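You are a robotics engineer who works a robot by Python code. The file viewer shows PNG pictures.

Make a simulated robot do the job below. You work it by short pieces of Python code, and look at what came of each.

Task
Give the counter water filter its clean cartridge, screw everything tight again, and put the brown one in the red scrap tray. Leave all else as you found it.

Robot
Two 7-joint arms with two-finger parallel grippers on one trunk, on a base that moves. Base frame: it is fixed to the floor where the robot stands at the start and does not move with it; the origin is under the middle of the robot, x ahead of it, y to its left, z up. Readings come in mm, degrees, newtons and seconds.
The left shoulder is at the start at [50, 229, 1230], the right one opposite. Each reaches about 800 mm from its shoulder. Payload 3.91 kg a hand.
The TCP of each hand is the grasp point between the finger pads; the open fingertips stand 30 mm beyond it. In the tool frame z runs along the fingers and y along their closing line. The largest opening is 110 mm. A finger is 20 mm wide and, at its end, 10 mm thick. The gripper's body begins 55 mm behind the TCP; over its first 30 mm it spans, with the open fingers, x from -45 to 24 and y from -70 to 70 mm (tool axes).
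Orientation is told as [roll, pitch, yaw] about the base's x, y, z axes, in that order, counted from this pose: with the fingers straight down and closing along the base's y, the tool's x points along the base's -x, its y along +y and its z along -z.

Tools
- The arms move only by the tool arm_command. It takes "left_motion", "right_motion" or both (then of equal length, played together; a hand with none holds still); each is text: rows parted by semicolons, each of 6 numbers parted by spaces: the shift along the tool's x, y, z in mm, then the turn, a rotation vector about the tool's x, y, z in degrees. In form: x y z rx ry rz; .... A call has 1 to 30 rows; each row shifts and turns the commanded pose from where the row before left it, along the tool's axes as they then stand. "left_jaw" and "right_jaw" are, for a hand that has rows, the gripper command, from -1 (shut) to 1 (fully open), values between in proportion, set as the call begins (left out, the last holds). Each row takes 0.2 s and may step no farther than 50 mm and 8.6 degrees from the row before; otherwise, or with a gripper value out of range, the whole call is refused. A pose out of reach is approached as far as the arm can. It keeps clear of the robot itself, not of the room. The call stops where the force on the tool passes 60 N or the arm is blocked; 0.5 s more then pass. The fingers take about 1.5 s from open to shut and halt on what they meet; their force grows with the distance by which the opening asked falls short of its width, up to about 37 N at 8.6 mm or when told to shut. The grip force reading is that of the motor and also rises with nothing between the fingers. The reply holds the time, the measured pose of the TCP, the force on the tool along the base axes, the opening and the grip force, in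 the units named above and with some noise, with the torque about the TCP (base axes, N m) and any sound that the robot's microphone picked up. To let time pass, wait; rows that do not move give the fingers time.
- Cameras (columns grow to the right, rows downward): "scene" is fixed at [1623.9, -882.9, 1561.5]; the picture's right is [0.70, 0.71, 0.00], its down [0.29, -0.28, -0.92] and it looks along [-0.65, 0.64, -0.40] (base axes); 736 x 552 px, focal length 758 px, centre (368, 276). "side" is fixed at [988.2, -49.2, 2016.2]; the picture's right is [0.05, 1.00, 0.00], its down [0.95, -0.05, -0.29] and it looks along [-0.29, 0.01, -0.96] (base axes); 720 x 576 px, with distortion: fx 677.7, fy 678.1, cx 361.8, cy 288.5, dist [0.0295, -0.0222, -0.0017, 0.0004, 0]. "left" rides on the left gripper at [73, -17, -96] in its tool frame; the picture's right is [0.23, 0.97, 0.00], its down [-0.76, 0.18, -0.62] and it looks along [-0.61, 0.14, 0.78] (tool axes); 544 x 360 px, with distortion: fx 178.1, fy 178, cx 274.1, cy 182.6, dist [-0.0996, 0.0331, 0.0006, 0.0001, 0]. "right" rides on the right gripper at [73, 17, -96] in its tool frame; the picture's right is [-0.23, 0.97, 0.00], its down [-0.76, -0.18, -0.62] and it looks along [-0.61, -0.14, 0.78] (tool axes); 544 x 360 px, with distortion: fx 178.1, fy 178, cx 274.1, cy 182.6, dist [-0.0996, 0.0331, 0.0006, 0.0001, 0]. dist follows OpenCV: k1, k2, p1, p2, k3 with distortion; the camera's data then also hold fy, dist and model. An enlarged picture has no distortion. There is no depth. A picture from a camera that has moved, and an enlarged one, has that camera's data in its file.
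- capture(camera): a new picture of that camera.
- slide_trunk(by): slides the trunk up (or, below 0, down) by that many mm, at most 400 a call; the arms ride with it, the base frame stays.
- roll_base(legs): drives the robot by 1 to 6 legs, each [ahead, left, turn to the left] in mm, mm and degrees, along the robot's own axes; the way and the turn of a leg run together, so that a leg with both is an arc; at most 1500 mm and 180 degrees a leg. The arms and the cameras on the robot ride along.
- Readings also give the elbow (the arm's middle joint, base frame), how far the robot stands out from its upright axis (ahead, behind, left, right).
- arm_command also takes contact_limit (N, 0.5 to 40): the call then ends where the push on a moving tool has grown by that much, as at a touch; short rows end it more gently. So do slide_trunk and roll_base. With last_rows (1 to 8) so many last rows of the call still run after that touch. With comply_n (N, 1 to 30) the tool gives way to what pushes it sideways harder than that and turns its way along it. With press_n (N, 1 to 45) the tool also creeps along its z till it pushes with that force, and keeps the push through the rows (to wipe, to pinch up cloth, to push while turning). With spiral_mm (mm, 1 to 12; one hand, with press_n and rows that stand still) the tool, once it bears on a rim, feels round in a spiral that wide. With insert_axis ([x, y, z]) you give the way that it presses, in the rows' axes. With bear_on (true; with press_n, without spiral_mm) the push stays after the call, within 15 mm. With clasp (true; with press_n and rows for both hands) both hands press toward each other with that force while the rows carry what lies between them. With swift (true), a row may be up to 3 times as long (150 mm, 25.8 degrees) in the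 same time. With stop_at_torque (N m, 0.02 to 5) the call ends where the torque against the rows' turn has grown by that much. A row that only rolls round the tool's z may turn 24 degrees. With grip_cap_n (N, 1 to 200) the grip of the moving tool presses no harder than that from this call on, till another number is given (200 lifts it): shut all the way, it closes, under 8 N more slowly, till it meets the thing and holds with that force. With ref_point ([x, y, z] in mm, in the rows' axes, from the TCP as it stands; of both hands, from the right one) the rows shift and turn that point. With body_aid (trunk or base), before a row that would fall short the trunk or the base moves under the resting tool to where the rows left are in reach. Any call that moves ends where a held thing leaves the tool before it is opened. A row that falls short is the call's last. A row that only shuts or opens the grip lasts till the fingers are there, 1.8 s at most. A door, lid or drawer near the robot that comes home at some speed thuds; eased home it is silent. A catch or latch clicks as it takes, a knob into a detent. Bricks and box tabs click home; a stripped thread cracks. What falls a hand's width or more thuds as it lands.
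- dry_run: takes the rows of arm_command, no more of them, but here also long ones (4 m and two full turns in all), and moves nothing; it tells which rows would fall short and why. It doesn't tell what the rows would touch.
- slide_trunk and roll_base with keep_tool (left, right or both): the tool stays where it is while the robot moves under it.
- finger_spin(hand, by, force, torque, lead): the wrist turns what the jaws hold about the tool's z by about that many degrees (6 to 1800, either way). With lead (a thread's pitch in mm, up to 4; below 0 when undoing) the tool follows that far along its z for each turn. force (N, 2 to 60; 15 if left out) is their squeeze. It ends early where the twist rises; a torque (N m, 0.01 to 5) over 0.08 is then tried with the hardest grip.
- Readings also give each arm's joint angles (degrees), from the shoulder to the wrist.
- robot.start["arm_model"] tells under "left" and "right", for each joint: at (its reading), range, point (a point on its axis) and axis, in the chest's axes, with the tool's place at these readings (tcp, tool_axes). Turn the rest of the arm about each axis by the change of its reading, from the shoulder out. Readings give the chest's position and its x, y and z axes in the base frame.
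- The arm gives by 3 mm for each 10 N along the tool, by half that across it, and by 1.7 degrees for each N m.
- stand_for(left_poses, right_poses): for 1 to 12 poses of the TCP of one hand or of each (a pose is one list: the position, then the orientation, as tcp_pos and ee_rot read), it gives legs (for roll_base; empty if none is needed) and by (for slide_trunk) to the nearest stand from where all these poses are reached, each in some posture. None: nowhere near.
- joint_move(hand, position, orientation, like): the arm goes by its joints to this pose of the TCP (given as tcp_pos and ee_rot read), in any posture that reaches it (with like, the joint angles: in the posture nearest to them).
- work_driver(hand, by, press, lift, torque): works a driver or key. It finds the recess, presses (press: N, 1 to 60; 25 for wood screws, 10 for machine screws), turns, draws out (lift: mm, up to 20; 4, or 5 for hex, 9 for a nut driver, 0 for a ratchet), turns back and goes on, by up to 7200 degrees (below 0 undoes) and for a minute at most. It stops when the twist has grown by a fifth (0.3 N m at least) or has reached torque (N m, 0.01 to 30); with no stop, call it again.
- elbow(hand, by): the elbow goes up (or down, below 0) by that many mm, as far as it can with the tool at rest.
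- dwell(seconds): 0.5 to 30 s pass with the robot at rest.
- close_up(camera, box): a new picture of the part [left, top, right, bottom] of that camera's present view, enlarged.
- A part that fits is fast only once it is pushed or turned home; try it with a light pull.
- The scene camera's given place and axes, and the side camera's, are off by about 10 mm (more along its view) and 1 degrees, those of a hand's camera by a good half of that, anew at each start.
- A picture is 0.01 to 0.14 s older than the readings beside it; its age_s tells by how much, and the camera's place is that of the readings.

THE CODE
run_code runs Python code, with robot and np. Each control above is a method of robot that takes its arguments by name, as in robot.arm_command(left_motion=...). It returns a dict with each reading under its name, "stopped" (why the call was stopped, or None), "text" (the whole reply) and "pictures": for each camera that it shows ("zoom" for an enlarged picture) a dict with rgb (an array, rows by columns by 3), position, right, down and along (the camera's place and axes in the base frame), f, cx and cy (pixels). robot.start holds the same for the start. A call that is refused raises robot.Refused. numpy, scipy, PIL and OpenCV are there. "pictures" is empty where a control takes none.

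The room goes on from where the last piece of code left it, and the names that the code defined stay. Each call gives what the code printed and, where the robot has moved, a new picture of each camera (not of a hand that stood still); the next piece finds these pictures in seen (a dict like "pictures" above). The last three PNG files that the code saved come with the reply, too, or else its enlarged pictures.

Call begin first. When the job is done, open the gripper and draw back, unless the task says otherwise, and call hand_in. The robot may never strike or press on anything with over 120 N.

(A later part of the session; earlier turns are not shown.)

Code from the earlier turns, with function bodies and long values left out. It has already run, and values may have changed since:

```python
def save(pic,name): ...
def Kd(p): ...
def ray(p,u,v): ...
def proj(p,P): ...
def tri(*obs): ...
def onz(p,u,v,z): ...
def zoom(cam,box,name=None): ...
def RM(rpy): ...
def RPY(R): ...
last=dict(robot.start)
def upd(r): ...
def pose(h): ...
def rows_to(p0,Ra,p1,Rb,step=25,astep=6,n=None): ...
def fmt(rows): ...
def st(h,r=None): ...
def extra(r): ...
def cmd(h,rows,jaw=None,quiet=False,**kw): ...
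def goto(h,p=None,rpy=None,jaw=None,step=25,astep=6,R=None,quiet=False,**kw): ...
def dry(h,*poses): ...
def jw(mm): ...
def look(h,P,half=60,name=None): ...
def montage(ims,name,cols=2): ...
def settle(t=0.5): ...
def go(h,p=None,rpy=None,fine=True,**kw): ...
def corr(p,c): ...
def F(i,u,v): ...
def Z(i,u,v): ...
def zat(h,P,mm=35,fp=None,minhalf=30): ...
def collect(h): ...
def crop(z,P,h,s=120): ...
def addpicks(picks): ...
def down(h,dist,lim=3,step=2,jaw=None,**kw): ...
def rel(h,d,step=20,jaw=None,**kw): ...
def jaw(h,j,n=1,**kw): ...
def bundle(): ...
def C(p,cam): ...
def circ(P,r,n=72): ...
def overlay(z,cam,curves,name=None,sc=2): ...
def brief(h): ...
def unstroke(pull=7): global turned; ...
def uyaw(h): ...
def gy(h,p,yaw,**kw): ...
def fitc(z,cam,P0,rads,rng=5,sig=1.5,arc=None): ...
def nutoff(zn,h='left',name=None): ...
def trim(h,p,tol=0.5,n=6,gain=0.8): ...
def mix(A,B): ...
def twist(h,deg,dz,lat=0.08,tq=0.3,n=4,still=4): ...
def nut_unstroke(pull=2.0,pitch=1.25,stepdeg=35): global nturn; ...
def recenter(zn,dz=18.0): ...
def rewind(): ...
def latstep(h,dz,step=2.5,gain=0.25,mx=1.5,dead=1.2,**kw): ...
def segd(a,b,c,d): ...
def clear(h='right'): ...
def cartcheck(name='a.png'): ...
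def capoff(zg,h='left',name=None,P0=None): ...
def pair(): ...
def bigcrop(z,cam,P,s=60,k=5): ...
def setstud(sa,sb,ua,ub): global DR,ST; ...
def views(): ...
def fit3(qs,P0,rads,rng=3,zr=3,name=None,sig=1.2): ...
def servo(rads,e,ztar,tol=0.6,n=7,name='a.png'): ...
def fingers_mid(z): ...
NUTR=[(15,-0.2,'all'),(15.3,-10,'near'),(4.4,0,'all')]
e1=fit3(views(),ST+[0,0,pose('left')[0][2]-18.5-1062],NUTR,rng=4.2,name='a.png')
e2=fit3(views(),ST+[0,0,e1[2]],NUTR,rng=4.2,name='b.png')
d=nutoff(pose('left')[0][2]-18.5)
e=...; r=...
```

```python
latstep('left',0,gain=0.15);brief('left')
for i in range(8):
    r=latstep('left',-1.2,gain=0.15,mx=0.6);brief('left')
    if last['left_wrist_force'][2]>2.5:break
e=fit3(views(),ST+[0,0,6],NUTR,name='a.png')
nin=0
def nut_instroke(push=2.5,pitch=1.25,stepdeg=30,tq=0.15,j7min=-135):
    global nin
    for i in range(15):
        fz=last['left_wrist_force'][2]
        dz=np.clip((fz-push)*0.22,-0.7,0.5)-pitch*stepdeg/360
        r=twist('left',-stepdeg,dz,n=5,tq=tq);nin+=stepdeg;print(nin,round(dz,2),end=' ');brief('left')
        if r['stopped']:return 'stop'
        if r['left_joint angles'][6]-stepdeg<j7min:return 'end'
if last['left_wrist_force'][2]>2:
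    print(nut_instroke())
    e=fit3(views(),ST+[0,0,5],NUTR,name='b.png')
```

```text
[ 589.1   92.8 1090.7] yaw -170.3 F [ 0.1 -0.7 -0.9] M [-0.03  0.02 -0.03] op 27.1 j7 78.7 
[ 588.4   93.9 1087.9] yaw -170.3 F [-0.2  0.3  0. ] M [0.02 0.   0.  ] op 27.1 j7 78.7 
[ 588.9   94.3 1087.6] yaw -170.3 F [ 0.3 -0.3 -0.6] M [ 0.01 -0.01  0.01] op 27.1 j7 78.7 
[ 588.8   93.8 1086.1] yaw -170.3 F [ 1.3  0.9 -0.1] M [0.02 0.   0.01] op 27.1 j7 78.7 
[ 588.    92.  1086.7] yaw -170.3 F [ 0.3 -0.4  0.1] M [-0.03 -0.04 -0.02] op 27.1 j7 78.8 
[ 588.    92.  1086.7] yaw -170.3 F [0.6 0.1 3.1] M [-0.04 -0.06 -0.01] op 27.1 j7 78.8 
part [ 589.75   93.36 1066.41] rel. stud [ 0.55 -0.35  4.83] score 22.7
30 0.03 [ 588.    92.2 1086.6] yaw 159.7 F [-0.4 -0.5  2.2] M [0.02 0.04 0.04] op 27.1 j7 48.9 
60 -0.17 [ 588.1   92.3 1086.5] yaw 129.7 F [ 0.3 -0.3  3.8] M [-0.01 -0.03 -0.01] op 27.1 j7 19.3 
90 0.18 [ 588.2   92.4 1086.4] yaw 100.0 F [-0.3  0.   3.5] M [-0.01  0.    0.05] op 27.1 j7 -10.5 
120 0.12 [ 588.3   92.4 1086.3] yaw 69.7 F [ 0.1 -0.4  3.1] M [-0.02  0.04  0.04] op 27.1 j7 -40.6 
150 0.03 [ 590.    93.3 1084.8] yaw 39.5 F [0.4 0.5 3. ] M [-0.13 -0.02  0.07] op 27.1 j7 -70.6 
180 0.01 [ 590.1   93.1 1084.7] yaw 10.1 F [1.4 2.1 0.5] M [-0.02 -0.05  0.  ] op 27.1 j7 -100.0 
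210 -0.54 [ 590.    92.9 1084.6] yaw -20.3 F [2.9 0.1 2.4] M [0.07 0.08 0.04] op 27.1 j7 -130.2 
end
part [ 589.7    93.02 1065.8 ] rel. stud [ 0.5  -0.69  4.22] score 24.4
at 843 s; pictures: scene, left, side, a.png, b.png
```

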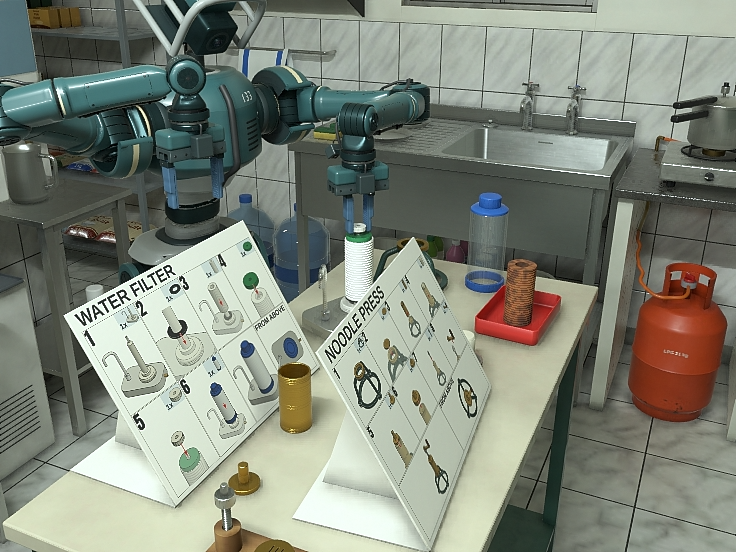

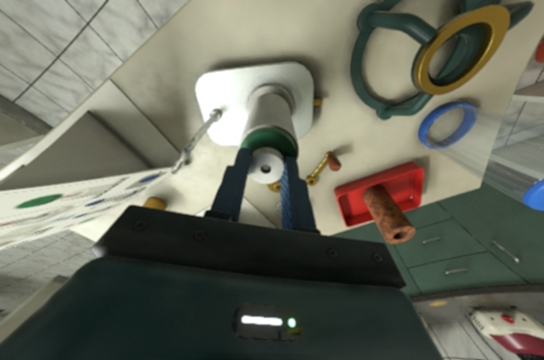

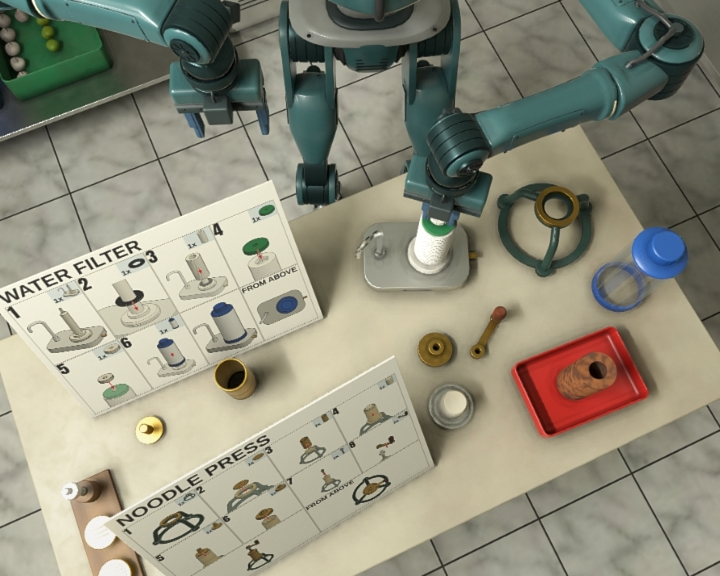

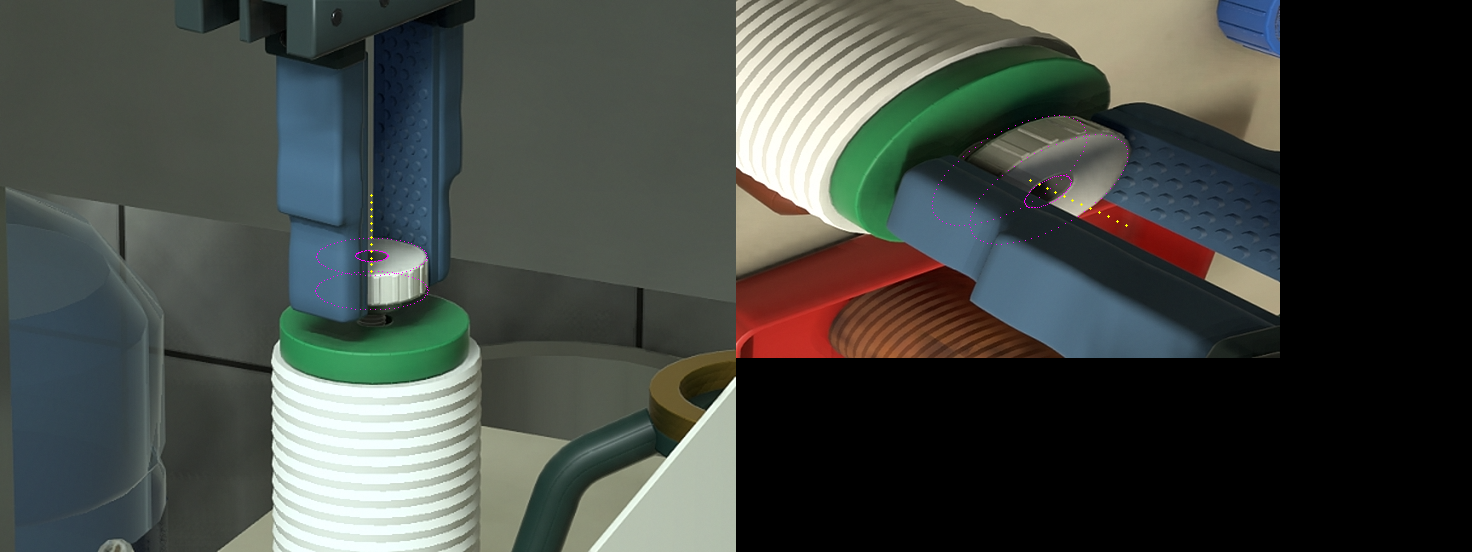

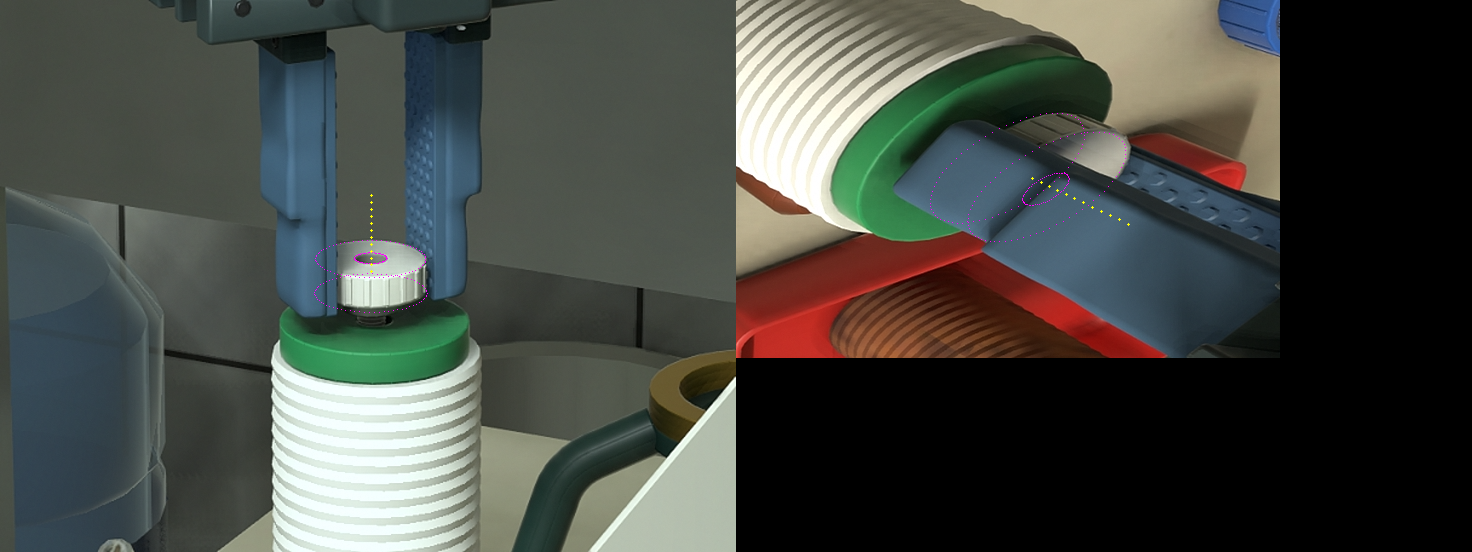

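```python
up=0
for i in range(6):
    latstep('left',0.8,gain=0.15,mx=0.6);brief('left');up+=0.8
    if last['left_wrist_force'][2]<-2.5:break
caught=last['left_wrist_force'][2]<-2.5
latstep('left',-1.0,gain=0.15,mx=0.6);brief('left')
def rewind_in(op=42,j7max=125):
    jaw('left',jw(op),quiet=True);settle()
    n=int((j7max-last['left_joint angles'][6])/20)
    cmd('left',[[0,0,0,0,0,-20]]*n,quiet=True);settle()
if caught:
    for k in range(3):
        rewind_in()
        zn=ST[2]+4.9-nin/360*1.25
        d=nutoff(zn);ez=zn+18.8-pose('left')[0][2]
        if np.linalg.norm(d)>1.3 or abs(ez)>1.5: rel('left',[d[0]*.6,d[1]*.6,ez*.6],quiet=True);settle()
        jaw('left',-1,quiet=True,grip_cap_n=20);settle();brief('left')
        s=nut_instroke(push=1.5,stepdeg=35,tq=0.12);print(s)
        e=fit3(views(),ST+[0,0,4.9-nin/360*1.25],NUTR,rng=1.2,zr=1.8,name='b.png')
        if s!='end':break
```

```text
[ 590.    93.  1084.6] yaw -20.3 F [ 1.9 -1.   1.9] M [0.02 0.02 0.02] op 27.1 j7 -130.3 
[ 590.    93.  1084.6] yaw -20.3 F [ 3.3 -0.4  0.5] M [ 0.02 -0.01  0.01] op 27.1 j7 -130.3 
[ 590.1   93.  1084.6] yaw -20.4 F [ 2.  -2.7 -1.3] M [0.04 0.01 0.02] op 27.1 j7 -130.4 
[ 590.1   93.  1084.6] yaw -20.3 F [-0.9 -2.6 -3.8] M [ 0.03 -0.02 -0.04] op 27.1 j7 -130.4 
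[ 590.1   92.9 1084.6] yaw -20.4 F [-2.5  1.2 -2.2] M [ 0.05  0.   -0.02] op 27.1 j7 -130.3 
nut [ 588.06   92.25 1065.75] off [-3.29 -0.25  0.  ] tool [-2.69 -1.92  0.01] score 8.1
[ 590.2   93.  1084. ] yaw -139.9 F [ 2.7 -2.2  0.5] M [0.02 0.04 0.01] op 28.6 j7 108.8 
245 -0.34 [ 590.2   93.1 1083.9] yaw -175.2 F [-2.3  1.7  0.1] M [-0.02 -0.01  0.02] op 28.6 j7 73.8 
280 -0.43 [ 590.3   93.3 1083.8] yaw 149.8 F [-0.7  3.5  0.4] M [-0.02 -0.01  0.  ] op 28.6 j7 39.1 
315 -0.36 [ 590.4   93.4 1083.7] yaw 114.8 F [-1.1  3.8  1.1] M [-0.01  0.06 -0.01] op 28.6 j7 4.3 
350 -0.21 [ 589.1   92.8 1083.4] yaw 79.7 F [1.8 1.9 2.5] M [ 0.08 -0.1   0.  ] op 28.5 j7 -30.5 
385 0.1 [ 589.2   92.7 1083.3] yaw 44.8 F [1.9 2.5 0.6] M [ 0.06 -0.01  0.05] op 28.5 j7 -65.2 
420 -0.32 [ 589.3   92.5 1083.1] yaw 9.8 F [2.7 3.  2.4] M [ 0.2  -0.08  0.04] op 28.5 j7 -100.3 
end
part [ 589.11   93.36 1065.12] rel. stud [-0.09 -0.35  3.54] score 23.8
nut [ 588.6    92.17 1065.03] off [0.95 0.33 0.  ] tool [ 0.87  0.51 -0.  ] score 8.3
[ 588.1   92.8 1084.6] yaw -130.3 F [-0.6 -0.1  0.1] M [0.02 0.01 0.03] op 28.3 j7 118.9 
455 -0.43 [ 587.8   93.2 1084.5] yaw -165.2 F [-2.5  2.5  0. ] M [-0.04  0.    0.01] op 28.3 j7 84.3 
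490 -0.45 [ 588.6   94.1 1083.9] yaw 159.7 F [-0.2  0.4  0. ] M [ 0.    0.   -0.06] op 28.3 j7 49.5 
525 -0.45 [ 589.    94.6 1083.7] yaw 124.7 F [1.8 1.9 3.5] M [-0.01  0.01  0.01] op 28.3 j7 14.5 
560 0.32 [ 588.2   94.  1082.8] yaw 89.7 F [0.1 2.9 1.9] M [ 0.08 -0.14  0.04] op 28.2 j7 -20.5 
595 -0.03 [ 589.5   92.9 1082.7] yaw 54.9 F [-0.6 -0.3  0.5] M [-0.01 -0.01 -0.04] op 27.3 j7 -55.1 
630 -0.34 [ 589.5   92.9 1082.6] yaw 19.9 F [ 0.4 -0.9  0.3] M [ 0.03 -0.01 -0.02] op 27.3 j7 -90.1 
665 -0.39 [ 589.5   93.  1082.5] yaw -15.1 F [1.6 1.7 2.9] M [ 0.08 -0.01 -0.03] op 27.3 j7 -124.9 
end
part [ 589.33   93.16 1064.2 ] rel. stud [ 0.13 -0.55  2.62] score 23.1
nut [ 588.77   92.77 1064.17] off [ 0.15 -0.    0.  ] tool [0.1  0.11 0.  ] score 8.1
[ 588.6   93.3 1081.9] yaw -135.0 F [ 0.8 -0.2 -1.1] M [ 0.02 -0.02  0.  ] op 29.1 j7 114.3 
700 -0.69 [ 588.6   93.5 1081.8] yaw -170.4 F [-2.  -0.6  0.6] M [-0.15 -0.06 -0.02] op 28.8 j7 79.0 
735 -0.32 [ 588.5   93.7 1081.7] yaw 154.6 F [0.8 1.1 4.8] M [0.02 0.   0.  ] op 28.8 j7 44.3 
770 0.38 [ 588.7   93.8 1081.6] yaw 120.0 F [-0.1  1.3 -0.5] M [-0.01  0.01 -0.06] op 28.8 j7 9.7 
805 -0.56 [ 588.6   92.9 1081.3] yaw 84.8 F [0.6 0.4 3.6] M [-0.02  0.01 -0.02] op 28.8 j7 -25.2 
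840 0.34 [ 588.8   92.8 1081.1] yaw 49.7 F [2.8 1.9 1. ] M [0.06 0.01 0.01] op 28.8 j7 -60.2 
875 -0.23 [ 588.9   92.6 1081. ] yaw 14.9 F [ 2.6  1.6 -0.3] M [ 0.   -0.05 -0.02] op 28.8 j7 -95.0 
910 -0.52 [ 588.8   92.5 1080.8] yaw -20.3 F [ 2.7 -0.3 -0.1] M [-0.01 -0.07 -0.01] op 28.8 j7 -130.1 
end
part [ 590.3    92.73 1063.6 ] rel. stud [ 1.1  -0.98  2.02] score 24.5
at 907 s; pictures: scene, left, side, b.png
```

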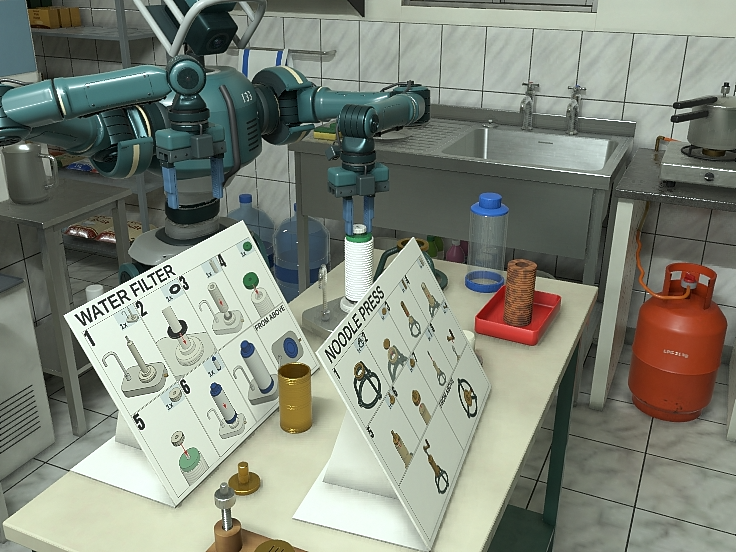

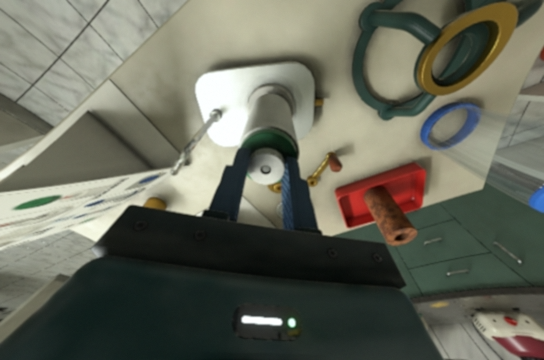

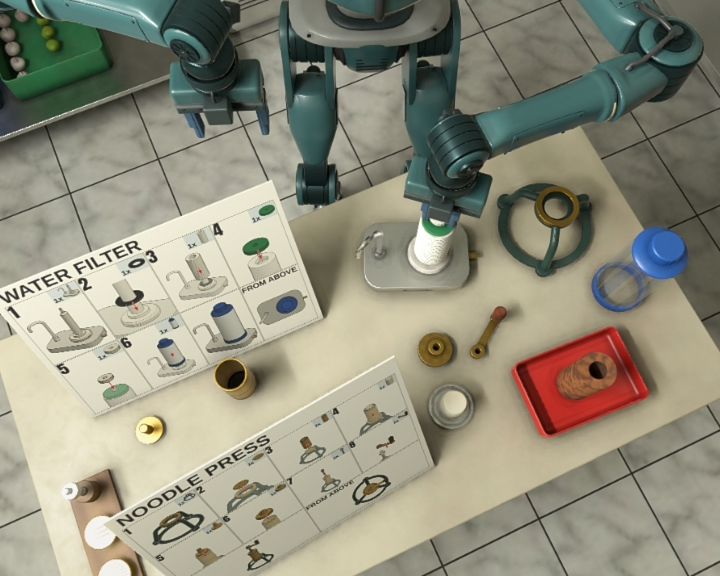

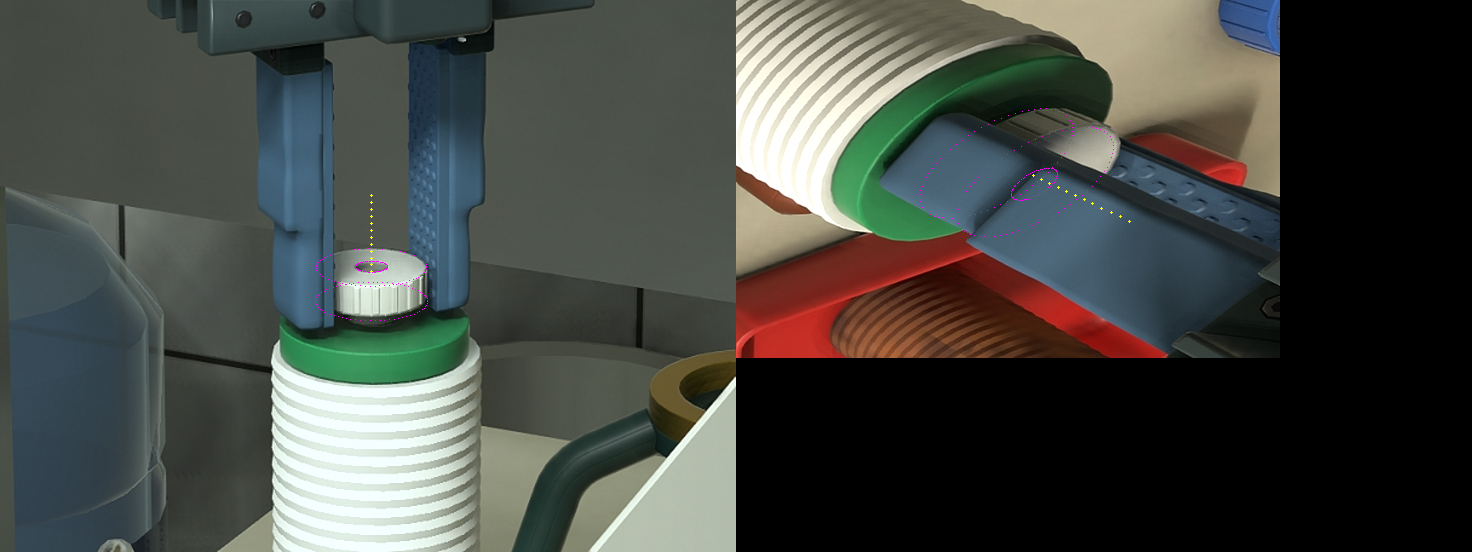

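```python
for k in range(3):
    rewind_in()
    zn=ST[2]+4.9-nin/360*1.25
    d=nutoff(zn);ez=zn+18.8-pose('left')[0][2]
    if np.linalg.norm(d)>1.3 or abs(ez)>1.5: rel('left',[d[0]*.6,d[1]*.6,ez*.6],quiet=True);settle()
    jaw('left',-1,quiet=True,grip_cap_n=22);settle();brief('left')
    s=nut_instroke(push=1.5,stepdeg=20,tq=0.1);print(s)
    e=fit3(views(),ST+[0,0,4.9-nin/360*1.25],NUTR,rng=1.2,zr=1.8,name='b.png')
    if s!='end':break
print(last['text'][-400:])
```

```text
nut [ 588.56   93.47 1063.32] off [-0.61 -0.01  0.  ] tool [-0.48 -0.39  0.  ] score 8.1
[ 589.3   94.4 1081.3] yaw -140.1 F [ 0.2 -0.8  0.7] M [-0.04  0.   -0.02] op 28.9 j7 109.1 
930 -0.25 [ 589.3   94.3 1081.3] yaw -160.0 F [1.2 0.7 2.3] M [0.04 0.   0.04] op 28.9 j7 89.3 
950 0.11 [ 589.3   94.2 1081.2] yaw 179.9 F [0.7 0.3 2.8] M [ 0.01 -0.02  0.02] op 28.8 j7 69.4 
970 0.22 [ 589.3   94.2 1081.1] yaw 159.8 F [-2.2 -2.7  2.2] M [-0.01  0.01  0.  ] op 28.9 j7 49.3 
990 0.08 [ 589.2   94.2 1081.1] yaw 139.9 F [-0.1 -1.4  2.9] M [-0.07  0.    0.01] op 28.8 j7 29.7 
1010 0.24 [ 589.2   94.1 1081. ] yaw 119.9 F [2.4 1.  3. ] M [0.   0.02 0.02] op 28.8 j7 9.8 
1030 0.26 [ 589.2   94.1 1080.9] yaw 100.0 F [1.7 1.4 0.2] M [-0.02  0.   -0.05] op 28.8 j7 -10.0 
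1050 -0.36 [ 589.2   94.1 1080.9] yaw 79.9 F [ 0.2 -0.5  0.7] M [ 0.01 -0.02 -0.04] op 28.8 j7 -30.6 
1070 -0.25 [ 589.1   94.  1080.8] yaw 59.9 F [1.4 2.2 0.8] M [ 0.06 -0.09  0.01] op 28.8 j7 -50.1 
1090 -0.22 [ 589.    91.8 1080.8] yaw 39.9 F [-0.9 -0.5  0. ] M [0.01 0.01 0.01] op 28.8 j7 -70.2 
1110 -0.4 [ 589.    91.8 1080.7] yaw 19.8 F [-1.9  2.9  1.8] M [ 0.01 -0.02  0.03] op 28.8 j7 -90.2 
1130 -0.0 [ 589.    92.  1080.7] yaw -0.2 F [ 0.  -1.1  0.5] M [ 0.   -0.04 -0.04] op 28.8 j7 -110.1 
1150 -0.29 [ 589.    92.  1080.6] yaw -20.4 F [-0.5  0.3  2.5] M [-0.03  0.05  0.  ] op 28.8 j7 -130.3 
end
part [ 588.58   93.97 1061.96] rel. stud [-0.62  0.26  0.38] score 23.8
nut [ 590.05   92.72 1062.49] off [ 1.67 -1.9   0.  ] tool [ 0.06  2.53 -0.  ] score 8.8
[ 589.8   94.2 1080.3] yaw -140.2 F [-2.5  3.  -0.7] M [ 0.02 -0.09 -0.01] op 27.1 j7 109.0 
1170 -0.55 [ 589.8   94.  1080.2] yaw -160.1 F [-0.8  3.6  1.6] M [ 0.13 -0.04  0.  ] op 27.1 j7 89.4 
1190 -0.05 [ 589.9   94.  1080.1] yaw 179.7 F [1.7 0.9 2.2] M [ 0.13 -0.09  0.02] op 27.1 j7 69.2 
1210 0.08 [ 589.8   93.8 1080. ] yaw 159.8 F [0.7 0.2 4.8] M [0.22 0.08 0.  ] op 27.1 j7 49.5 
1230 0.43 [ 589.8   93.8 1080. ] yaw 139.9 F [-2.7  1.7  0.5] M [-0.05  0.04  0.  ] op 27.1 j7 29.5 
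1250 -0.29 [ 589.8   93.7 1079.9] yaw 119.6 F [-0.4 -0.2 -0.7] M [ 0.06 -0.01  0.03] op 27.1 j7 9.4 
1270 -0.55 [ 589.1   92.4 1080.2] yaw 99.9 F [-0.7  0.2  3.5] M [-0.02  0.    0.  ] op 27.1 j7 -10.2 
1290 0.37 [ 588.9   92.6 1080.2] yaw 79.6 F [ 2.6 -1.9  3. ] M [-0.04  0.1   0.04] op 27.1 j7 -30.2 
1310 0.26 [ 588.8   92.6 1080.1] yaw 59.8 F [ 1.4 -4.   0.5] M [ 0.04 -0.07 -0.02] op 27.1 j7 -50.1 
1330 -0.29 [ 588.8   92.6 1080. ] yaw 39.6 F [-3.9 -0.1  0.9] M [-0.1  -0.05  0.03] op 27.1 j7 -70.2 
1350 -0.2 [ 588.7   92.7 1080. ] yaw 20.1 F [-3.3  2.1  0.1] M [-0.12 -0.01  0.06] op 27.1 j7 -89.9 
1370 -0.38 [ 588.7   92.8 1079.9] yaw -0.3 F [-0.1 -1.2  2.8] M [-0.02  0.    0.05] op 27.1 j7 -110.1 
1390 0.22 [ 588.7   92.8 1079.2] yaw -20.1 F [-1.6  1.5  2.5] M [-0.11  0.05  0.04] op 27.1 j7 -130.4 
end
part [ 588.61   94.06 1060.9 ] rel. stud [-0.59  0.35 -0.68] score 23.5
nut [ 588.3    92.48 1061.66] off [-1.06  0.49  0.  ] tool [-0.51 -1.06  0.  ] score 8.9
[ 588.    92.5 1079.4] yaw -140.4 F [-1.5  2.3  0.8] M [-0.02 -0.09  0.01] op 28.8 j7 109.0 
1410 -0.22 [ 588.1   92.6 1079.4] yaw -143.6 F [ 0.6  0.8 -0.3] M [ 0.02  0.05 -0.07] op 28.7 j7 105.7 stopped in row 3 (left hand): the torque grew by the amount asked; the commanded pose is now the measured one
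stop
part [ 590.63   91.94 1063.15] rel. stud [ 1.43 -1.77  1.57] score 27.1
 the tool's z of: [270.0, -70.0]
trunk travel left (down, up): [-443.0, 60.0]
robot x, y, heading: [133.1, 19.9, 0.1]
stands out: [529.0, 295.0, 408.0, 541.0]
chest position: [131.6, 18.8, 1223.5]
chest axes: [[1.0, -0.0001, 0.0], [0.0001, 1.0, -0.0001], [0.0, 0.0001, 1.0]]
stops so far: 1
stopped in row 3 (left hand): the torque grew by the amount asked; the commanded pose is now the measured one
at 974 s; pictures: scene, left, side, b.png
```

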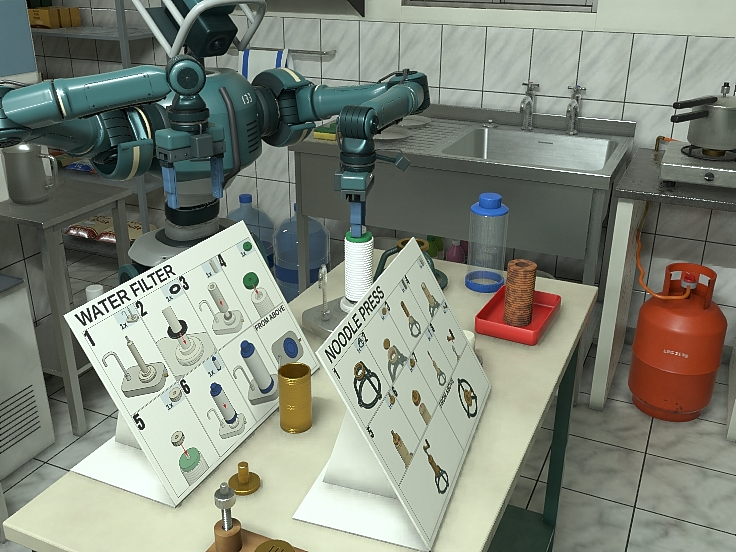

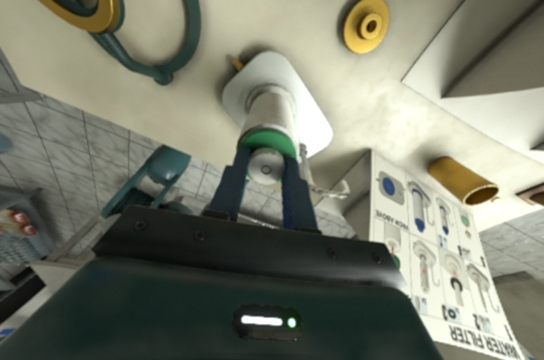

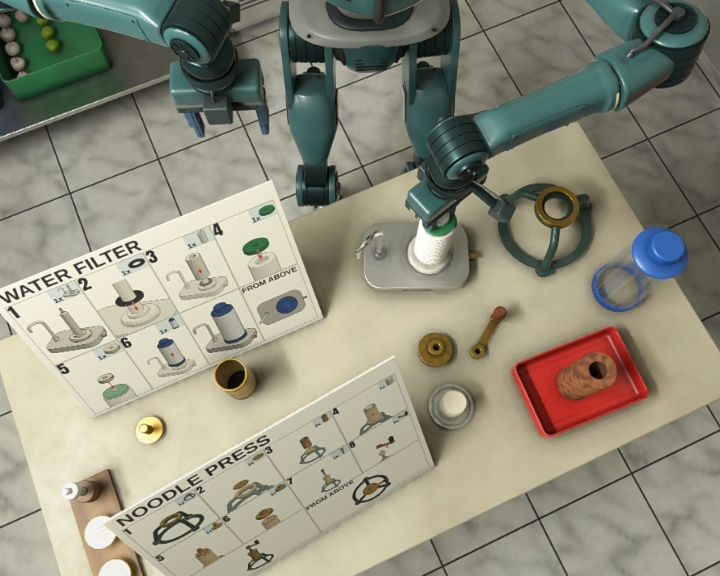

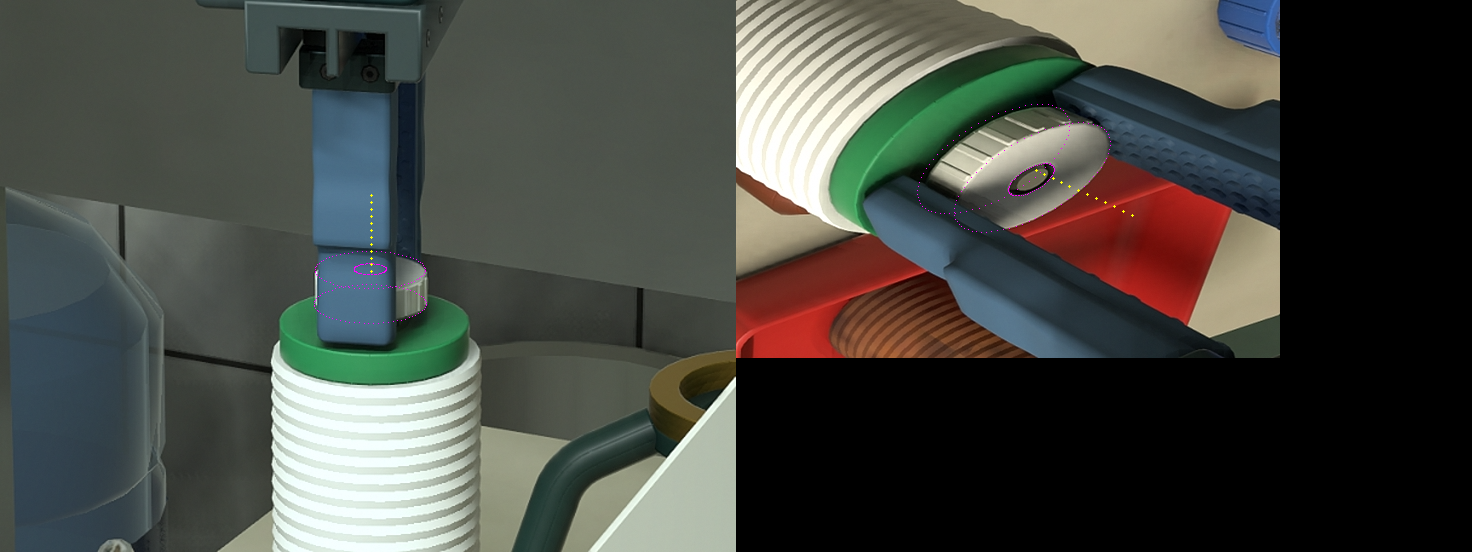

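```python
nin=1393
jaw('left',-1,quiet=True,grip_cap_n=32);settle();brief('left')
def rib():
    return zat('left',pose('left')[0]-[0,0,18],22)
r0=rib();base0=zoom('side',[340,190,500,310])
for i in range(30):
    r=twist('left',-2,0,n=2,still=4,tq=0.4);nin+=2;print(nin,end=' ');brief('left')
    if r['stopped'] or r['left_moment'][2]>0.22:break
extra(r)
r1=rib();montage([r0,r1],'a.png')
```

```text
[ 588.    92.5 1079.4] yaw -143.6 F [ 0.8 -0.2 -0.5] M [ 0.04 -0.01 -0.03] op 28.9 j7 105.9 
1395 [ 588.    92.5 1079.4] yaw -145.5 F [ 0.  -0.8  0.5] M [-0.01 -0.01  0.02] op 28.9 j7 103.9 
1397 [ 587.9   92.6 1079.4] yaw -147.6 F [-0.6  0.3  0.6] M [ 0.   -0.01  0.07] op 28.9 j7 101.9 
1399 [ 587.9   92.6 1079.4] yaw -149.5 F [-0.9  2.3  2.4] M [-0.04  0.03  0.01] op 28.9 j7 99.9 
1401 [ 587.9   92.6 1079.3] yaw -151.6 F [-2.8  2.1  1.5] M [-0.03 -0.08  0.06] op 28.9 j7 97.9 
1403 [ 587.9   92.6 1079.3] yaw -153.5 F [0.6 0.6 0.1] M [-0.01  0.01  0.06] op 28.9 j7 96.1 
1405 [ 587.9   92.7 1079.3] yaw -155.7 F [-0.8 -1.5  0.1] M [0.04 0.1  0.02] op 28.9 j7 93.9 
1407 [ 587.9   92.7 1079.3] yaw -157.5 F [ 1.9 -3.3  2.8] M [0.03 0.02 0.03] op 28.9 j7 92.0 
1409 [ 587.9   92.7 1079.3] yaw -159.5 F [0.4 1.1 2.2] M [0.03 0.   0.07] op 28.9 j7 90.0 
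1411 [ 587.9   92.7 1079.3] yaw -161.6 F [-0.3  3.8  0.5] M [-0.01 -0.01  0.05] op 28.9 j7 88.1 
1413 [ 587.9   92.7 1079.3] yaw -163.7 F [-1.7  2.1  1. ] M [-0.02  0.01  0.09] op 28.9 j7 85.9 
1415 [ 587.9   92.8 1079.3] yaw -165.5 F [-0.1  0.2  0.3] M [-0.02 -0.02  0.04] op 28.9 j7 84.1 
1417 [ 587.9   92.8 1079.3] yaw -167.5 F [ 0.3 -0.3 -0.2] M [ 0.   -0.01  0.05] op 28.9 j7 82.2 
1419 [ 587.9   92.8 1079.3] yaw -169.4 F [ 0.1 -0.2  0.1] M [ 0.   -0.02  0.08] op 28.9 j7 80.2 
1421 [ 587.9   92.8 1079.3] yaw -171.4 F [2.2 2.2 0.7] M [0.02 0.01 0.1 ] op 28.9 j7 78.3 
1423 [ 587.9   92.9 1079.3] yaw -173.6 F [-2.  -2.4  0.1] M [0.09 0.03 0.05] op 28.9 j7 75.9 
1425 [ 588.    92.9 1079.3] yaw -175.6 F [-2.6  2.3 -2.3] M [-0.2  -0.07  0.02] op 28.8 j7 73.9 
1427 [ 588.1   92.9 1079.3] yaw -177.7 F [-0.7  1.2 -0.2] M [-0.16 -0.05  0.05] op 28.8 j7 71.8 
1429 [ 587.9   92.9 1079.3] yaw -179.5 F [ 1.8 -2.   0. ] M [-0.05 -0.02  0.09] op 28.8 j7 70.3 
1431 [ 587.9   92.8 1079.3] yaw 178.3 F [ 0.9 -1.4  0.1] M [-0.03 -0.03  0.05] op 28.8 j7 68.3 
1433 [ 587.8   92.8 1079.3] yaw 176.5 F [ 1.8  1.9 -0.3] M [-0.13 -0.07  0.05] op 28.8 j7 66.5 
1435 [ 588.    92.8 1079.3] yaw 174.5 F [-0.9 -0.4 -2.4] M [-0.02  0.01  0.03] op 28.4 j7 64.3 
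1437 [ 588.1   92.9 1079.3] yaw 172.6 F [-2.4  2.5 -2.6] M [-0.08  0.07  0.1 ] op 28.4 j7 62.2 
1439 [ 588.1   92.9 1079.3] yaw 170.4 F [-0.7  1.1 -3.8] M [-0.05  0.02  0.06] op 28.4 j7 60.1 
1441 [ 588.1   92.9 1079.3] yaw 168.6 F [-0.8  0.  -0.6] M [0.01 0.   0.09] op 28.4 j7 58.1 
1443 [ 588.1   92.9 1079.3] yaw 166.5 F [2.4 2.2 0.6] M [0.17 0.01 0.1 ] op 28.4 j7 56.3 
1445 [ 588.    92.9 1079.3] yaw 164.6 F [-0.4 -0.2 -2.5] M [-0.01 -0.02  0.06] op 28.4 j7 54.1 
1447 [ 588.    93.  1079.3] yaw 162.5 F [ 0.1  0.7 -2.5] M [0.   0.01 0.09] op 28.4 j7 52.2 
1449 [ 588.1   93.  1079.3] yaw 160.6 F [-0.4  0.  -3.3] M [0.04 0.   0.03] op 28.4 j7 50.3 
1451 [ 587.9   93.  1079.3] yaw 158.5 F [ 1.4 -2.3 -1.9] M [ 0.13 -0.08  0.03] op 28.4 j7 48.3 
1453 [ 587.9   93.  1079.3] yaw 156.5 F [-0.1  0.1 -2.8] M [-0.01  0.03  0.04] op 28.4 j7 46.3 
  >> left joints allow a turn about the tool's z of: [210.0, -130.0] | stops so far: 1
at 1015 s; pictures: scene, left, side, a.png
```

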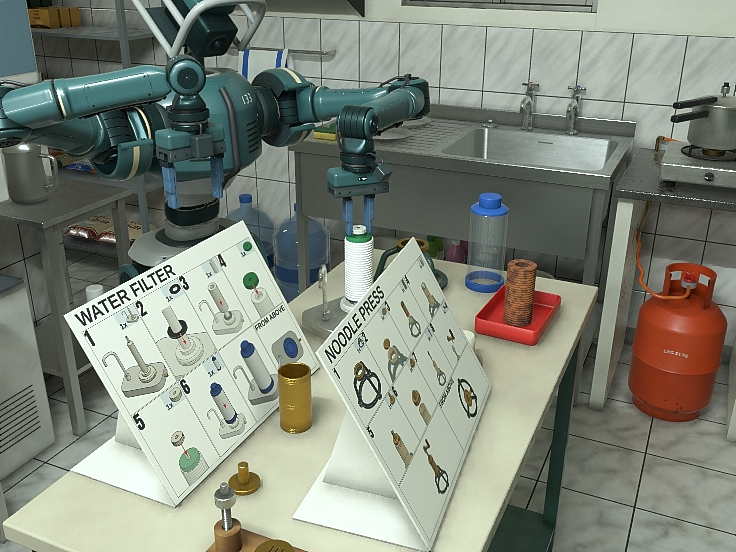

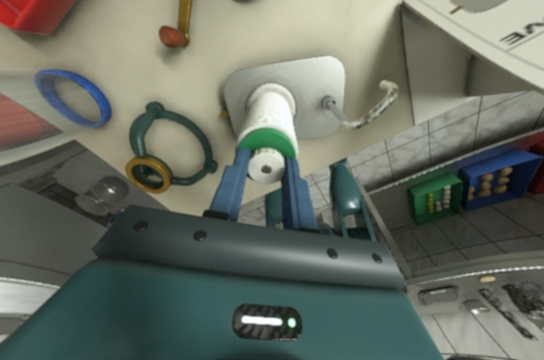

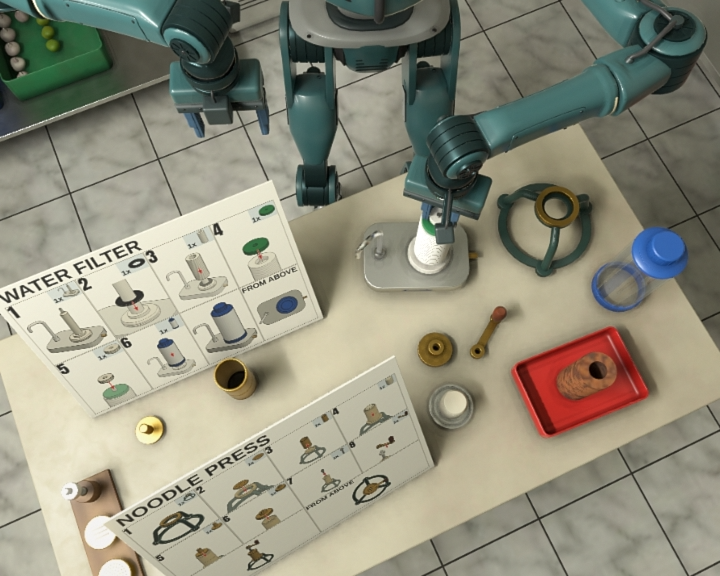

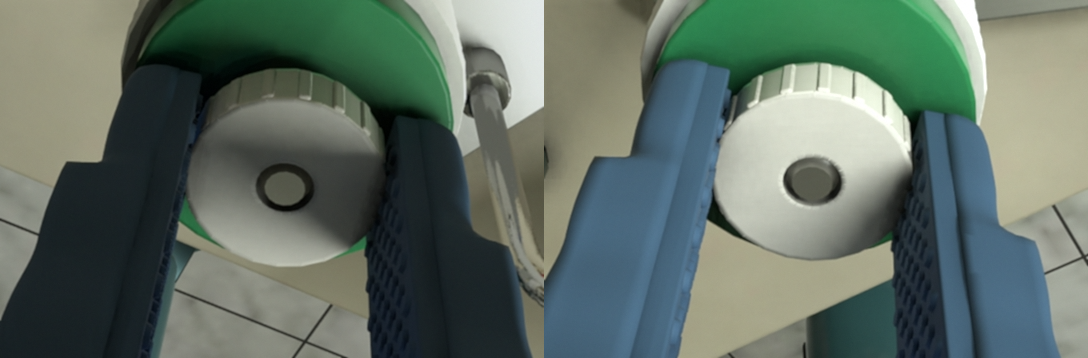

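```python
ims=[r1]
for i in range(24):
    fz=last['left_wrist_force'][2]
    r=twist('left',-5,np.clip((fz-1)*0.15,-0.4,0.3),n=3,still=4,tq=0.25);nin+=5;print(nin,end=' ');brief('left')
    if i in(1,3,5): ims.append(rib())
    if r['stopped'] or r['left_moment'][2]>0.22:break
extra(r)
montage(ims,'a.png')
```

```text
1458 [ 587.9   93.  1079.4] yaw 151.6 F [ 1.4  2.6 -0.1] M [ 0.13 -0.06  0.08] op 27.9 j7 41.5 
1463 [ 589.    93.5 1080. ] yaw 146.2 F [-0.6  2.5 -0.3] M [0.02 0.08 0.09] op 27.1 j7 36.0 
1468 [ 589.    93.6 1079.9] yaw 141.2 F [ 1.8 -0.3  1.6] M [-0.02  0.06  0.03] op 27.1 j7 31.1 
1473 [ 589.1   93.6 1079.9] yaw 136.4 F [ 0.7  0.8 -0.4] M [-0.02  0.02  0.05] op 27.0 j7 26.3 
1478 [ 588.9   93.7 1079.9] yaw 131.5 F [ 4.1 -1.   0.2] M [-0.01 -0.11  0.07] op 27.0 j7 21.8 
1483 [ 589.    93.7 1079.9] yaw 126.5 F [0.7 0.1 2.7] M [-0.02 -0.02  0.11] op 27.0 j7 16.6 
1488 [ 589.2   93.7 1079.9] yaw 121.5 F [-1.6  1.8  2.4] M [-0.01  0.04  0.07] op 27.0 j7 11.1 
1493 [ 589.4   93.8 1079.9] yaw 116.6 F [-1.6  1.8  1. ] M [-0.03  0.05  0.07] op 27.0 j7 6.1 
1498 [ 589.4   93.8 1079.8] yaw 111.4 F [-0.1  0.   3.3] M [0.02 0.02 0.08] op 27.0 j7 1.0 
1503 [ 589.5   93.8 1079.8] yaw 106.3 F [-1.2  0.5  0.8] M [0.02 0.02 0.1 ] op 27.0 j7 -4.0 
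1508 [ 589.5   93.8 1079.8] yaw 101.6 F [0.3 0.4 3. ] M [ 0.   -0.02  0.1 ] op 27.0 j7 -8.8 
1513 [ 589.4   93.6 1079.8] yaw 96.3 F [-1.7 -1.2  0.5] M [ 0.01 -0.04  0.09] op 27.0 j7 -14.1 
1518 [ 589.4   93.6 1079.8] yaw 91.4 F [0.  0.1 3. ] M [-0.03  0.01  0.12] op 27.0 j7 -18.8 
1523 [ 589.4   93.7 1079.8] yaw 86.3 F [ 2.2 -1.6  0.4] M [ 0.02 -0.07  0.08] op 26.7 j7 -23.7 
1528 [ 589.4   93.7 1079.8] yaw 81.6 F [0.4 0.4 0.2] M [ 0.04 -0.05  0.14] op 26.7 j7 -28.5 
1533 [ 589.5   93.6 1079.8] yaw 76.6 F [-0.7 -0.5 -2.3] M [-0.06 -0.1   0.06] op 26.7 j7 -33.5 
1538 [ 589.5   93.6 1079.8] yaw 73.7 F [-0.3 -0.1 -0.2] M [-0.04  0.03 -0.13] op 26.7 j7 -36.3 stopped in row 3 (left hand): the torque grew by the amount asked; the commanded pose is now the measured one
  >> left joints allow a turn about the tool's z of: [130.0, -210.0] | stops so far: 1 | stopped in row 3 (left hand): the torque grew by the amount asked; the commanded pose is now the measured one
at 1051 s; pictures: scene, left, side, a.png
```

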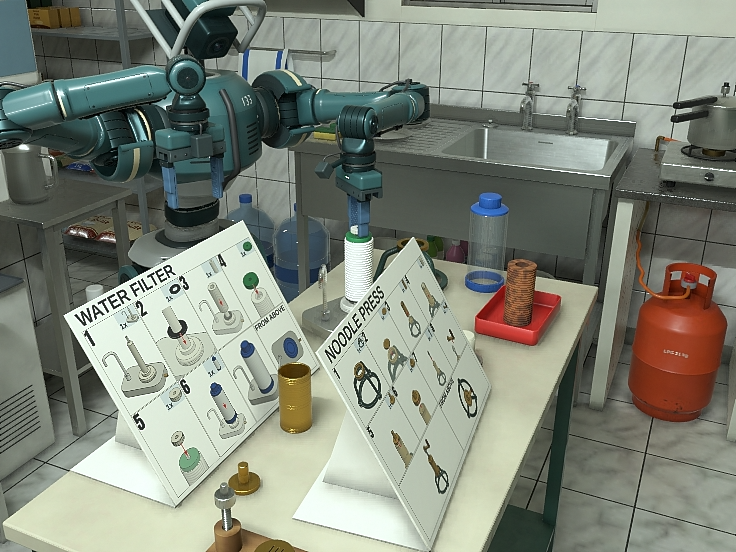

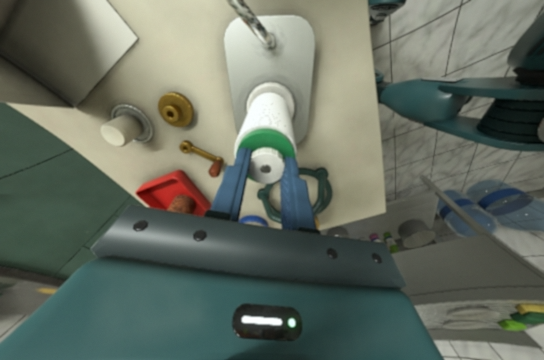

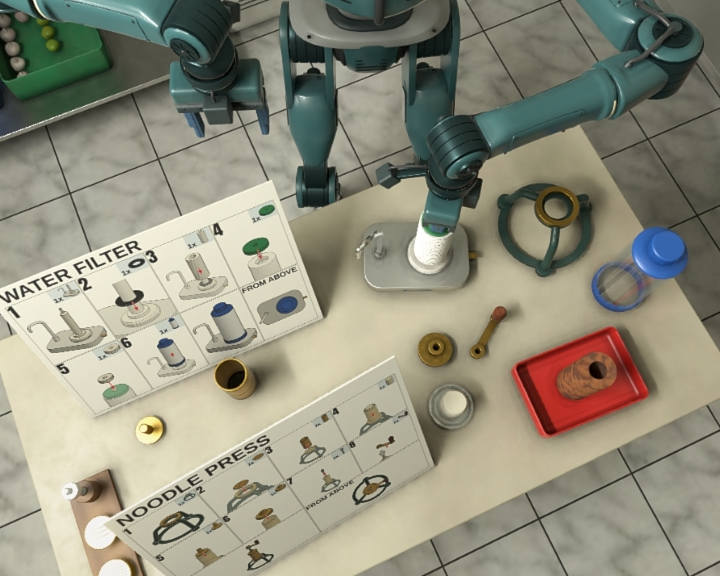

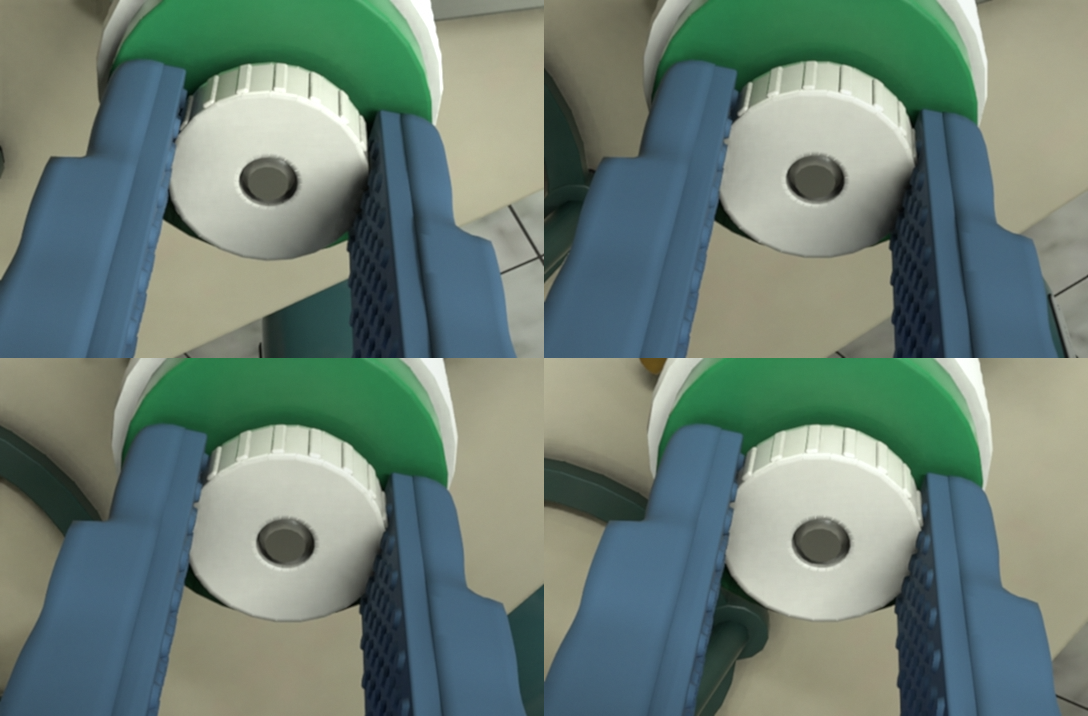

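```python
ra=rib()
for i in range(10):
    r=cmd('left',[[0,0,0,0,0,0.5]]+[[0]*6]*4,quiet=True);brief('left');
    if 'crack' in r['text'] or 'sound' in r['text']: extra(r)
    if r['stopped'] or r['left_moment'][2]>0.33:break
settle();brief('left');extra(r)
rb=rib();b1_=zoom('side',[340,190,500,310]);montage([ra,rb],'a.png');montage([mix(base0,b1_)],'b.png',1)
```

```text
[ 589.5   93.6 1079.8] yaw 73.9 F [ 1.3 -1.   1.9] M [0.06 0.04 0.02] op 26.7 j7 -36.1 
[ 589.5   93.6 1079.8] yaw 73.7 F [-0.2 -0.1  3.8] M [0.03 0.06 0.14] op 26.7 j7 -36.4 
[ 589.5   93.6 1079.8] yaw 72.9 F [-2.2  2.4  3.1] M [ 0.   -0.03  0.12] op 26.7 j7 -37.2 
[ 589.5   93.6 1079.8] yaw 72.8 F [-2.2  1.9  2.5] M [-0.04  0.01  0.13] op 26.7 j7 -37.4 
[ 589.5   93.6 1079.8] yaw 72.3 F [-1.7  3.2  2.5] M [-0.03  0.02  0.14] op 26.7 j7 -37.8 
[ 589.5   93.6 1079.8] yaw 71.4 F [0.3 0.7 2.3] M [-0.01 -0.01  0.15] op 26.7 j7 -38.5 
[ 589.5   93.6 1079.8] yaw 71.2 F [-0.4  0.1  3.2] M [0.03 0.01 0.15] op 26.7 j7 -38.8 
[ 589.5   93.6 1079.8] yaw 70.5 F [0.1 0.2 2.3] M [-0.06 -0.07  0.14] op 26.7 j7 -39.6 
[ 589.5   93.6 1079.8] yaw 70.0 F [-1.   2.2  3.3] M [ 0.   -0.01  0.11] op 26.7 j7 -39.9 
[ 589.5   93.6 1079.8] yaw 69.7 F [-0.7  1.9  3.1] M [0.   0.07 0.14] op 26.7 j7 -40.3 
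[ 589.5   93.6 1079.8] yaw 69.6 F [-0.4  3.2  2.7] M [-0.03 -0.01  0.11] op 26.7 j7 -40.4 
  >> left joints allow a turn about the tool's z of: [130.0, -210.0] | stops so far: 1
at 1063 s; pictures: scene, left, side, a.png, b.png
```

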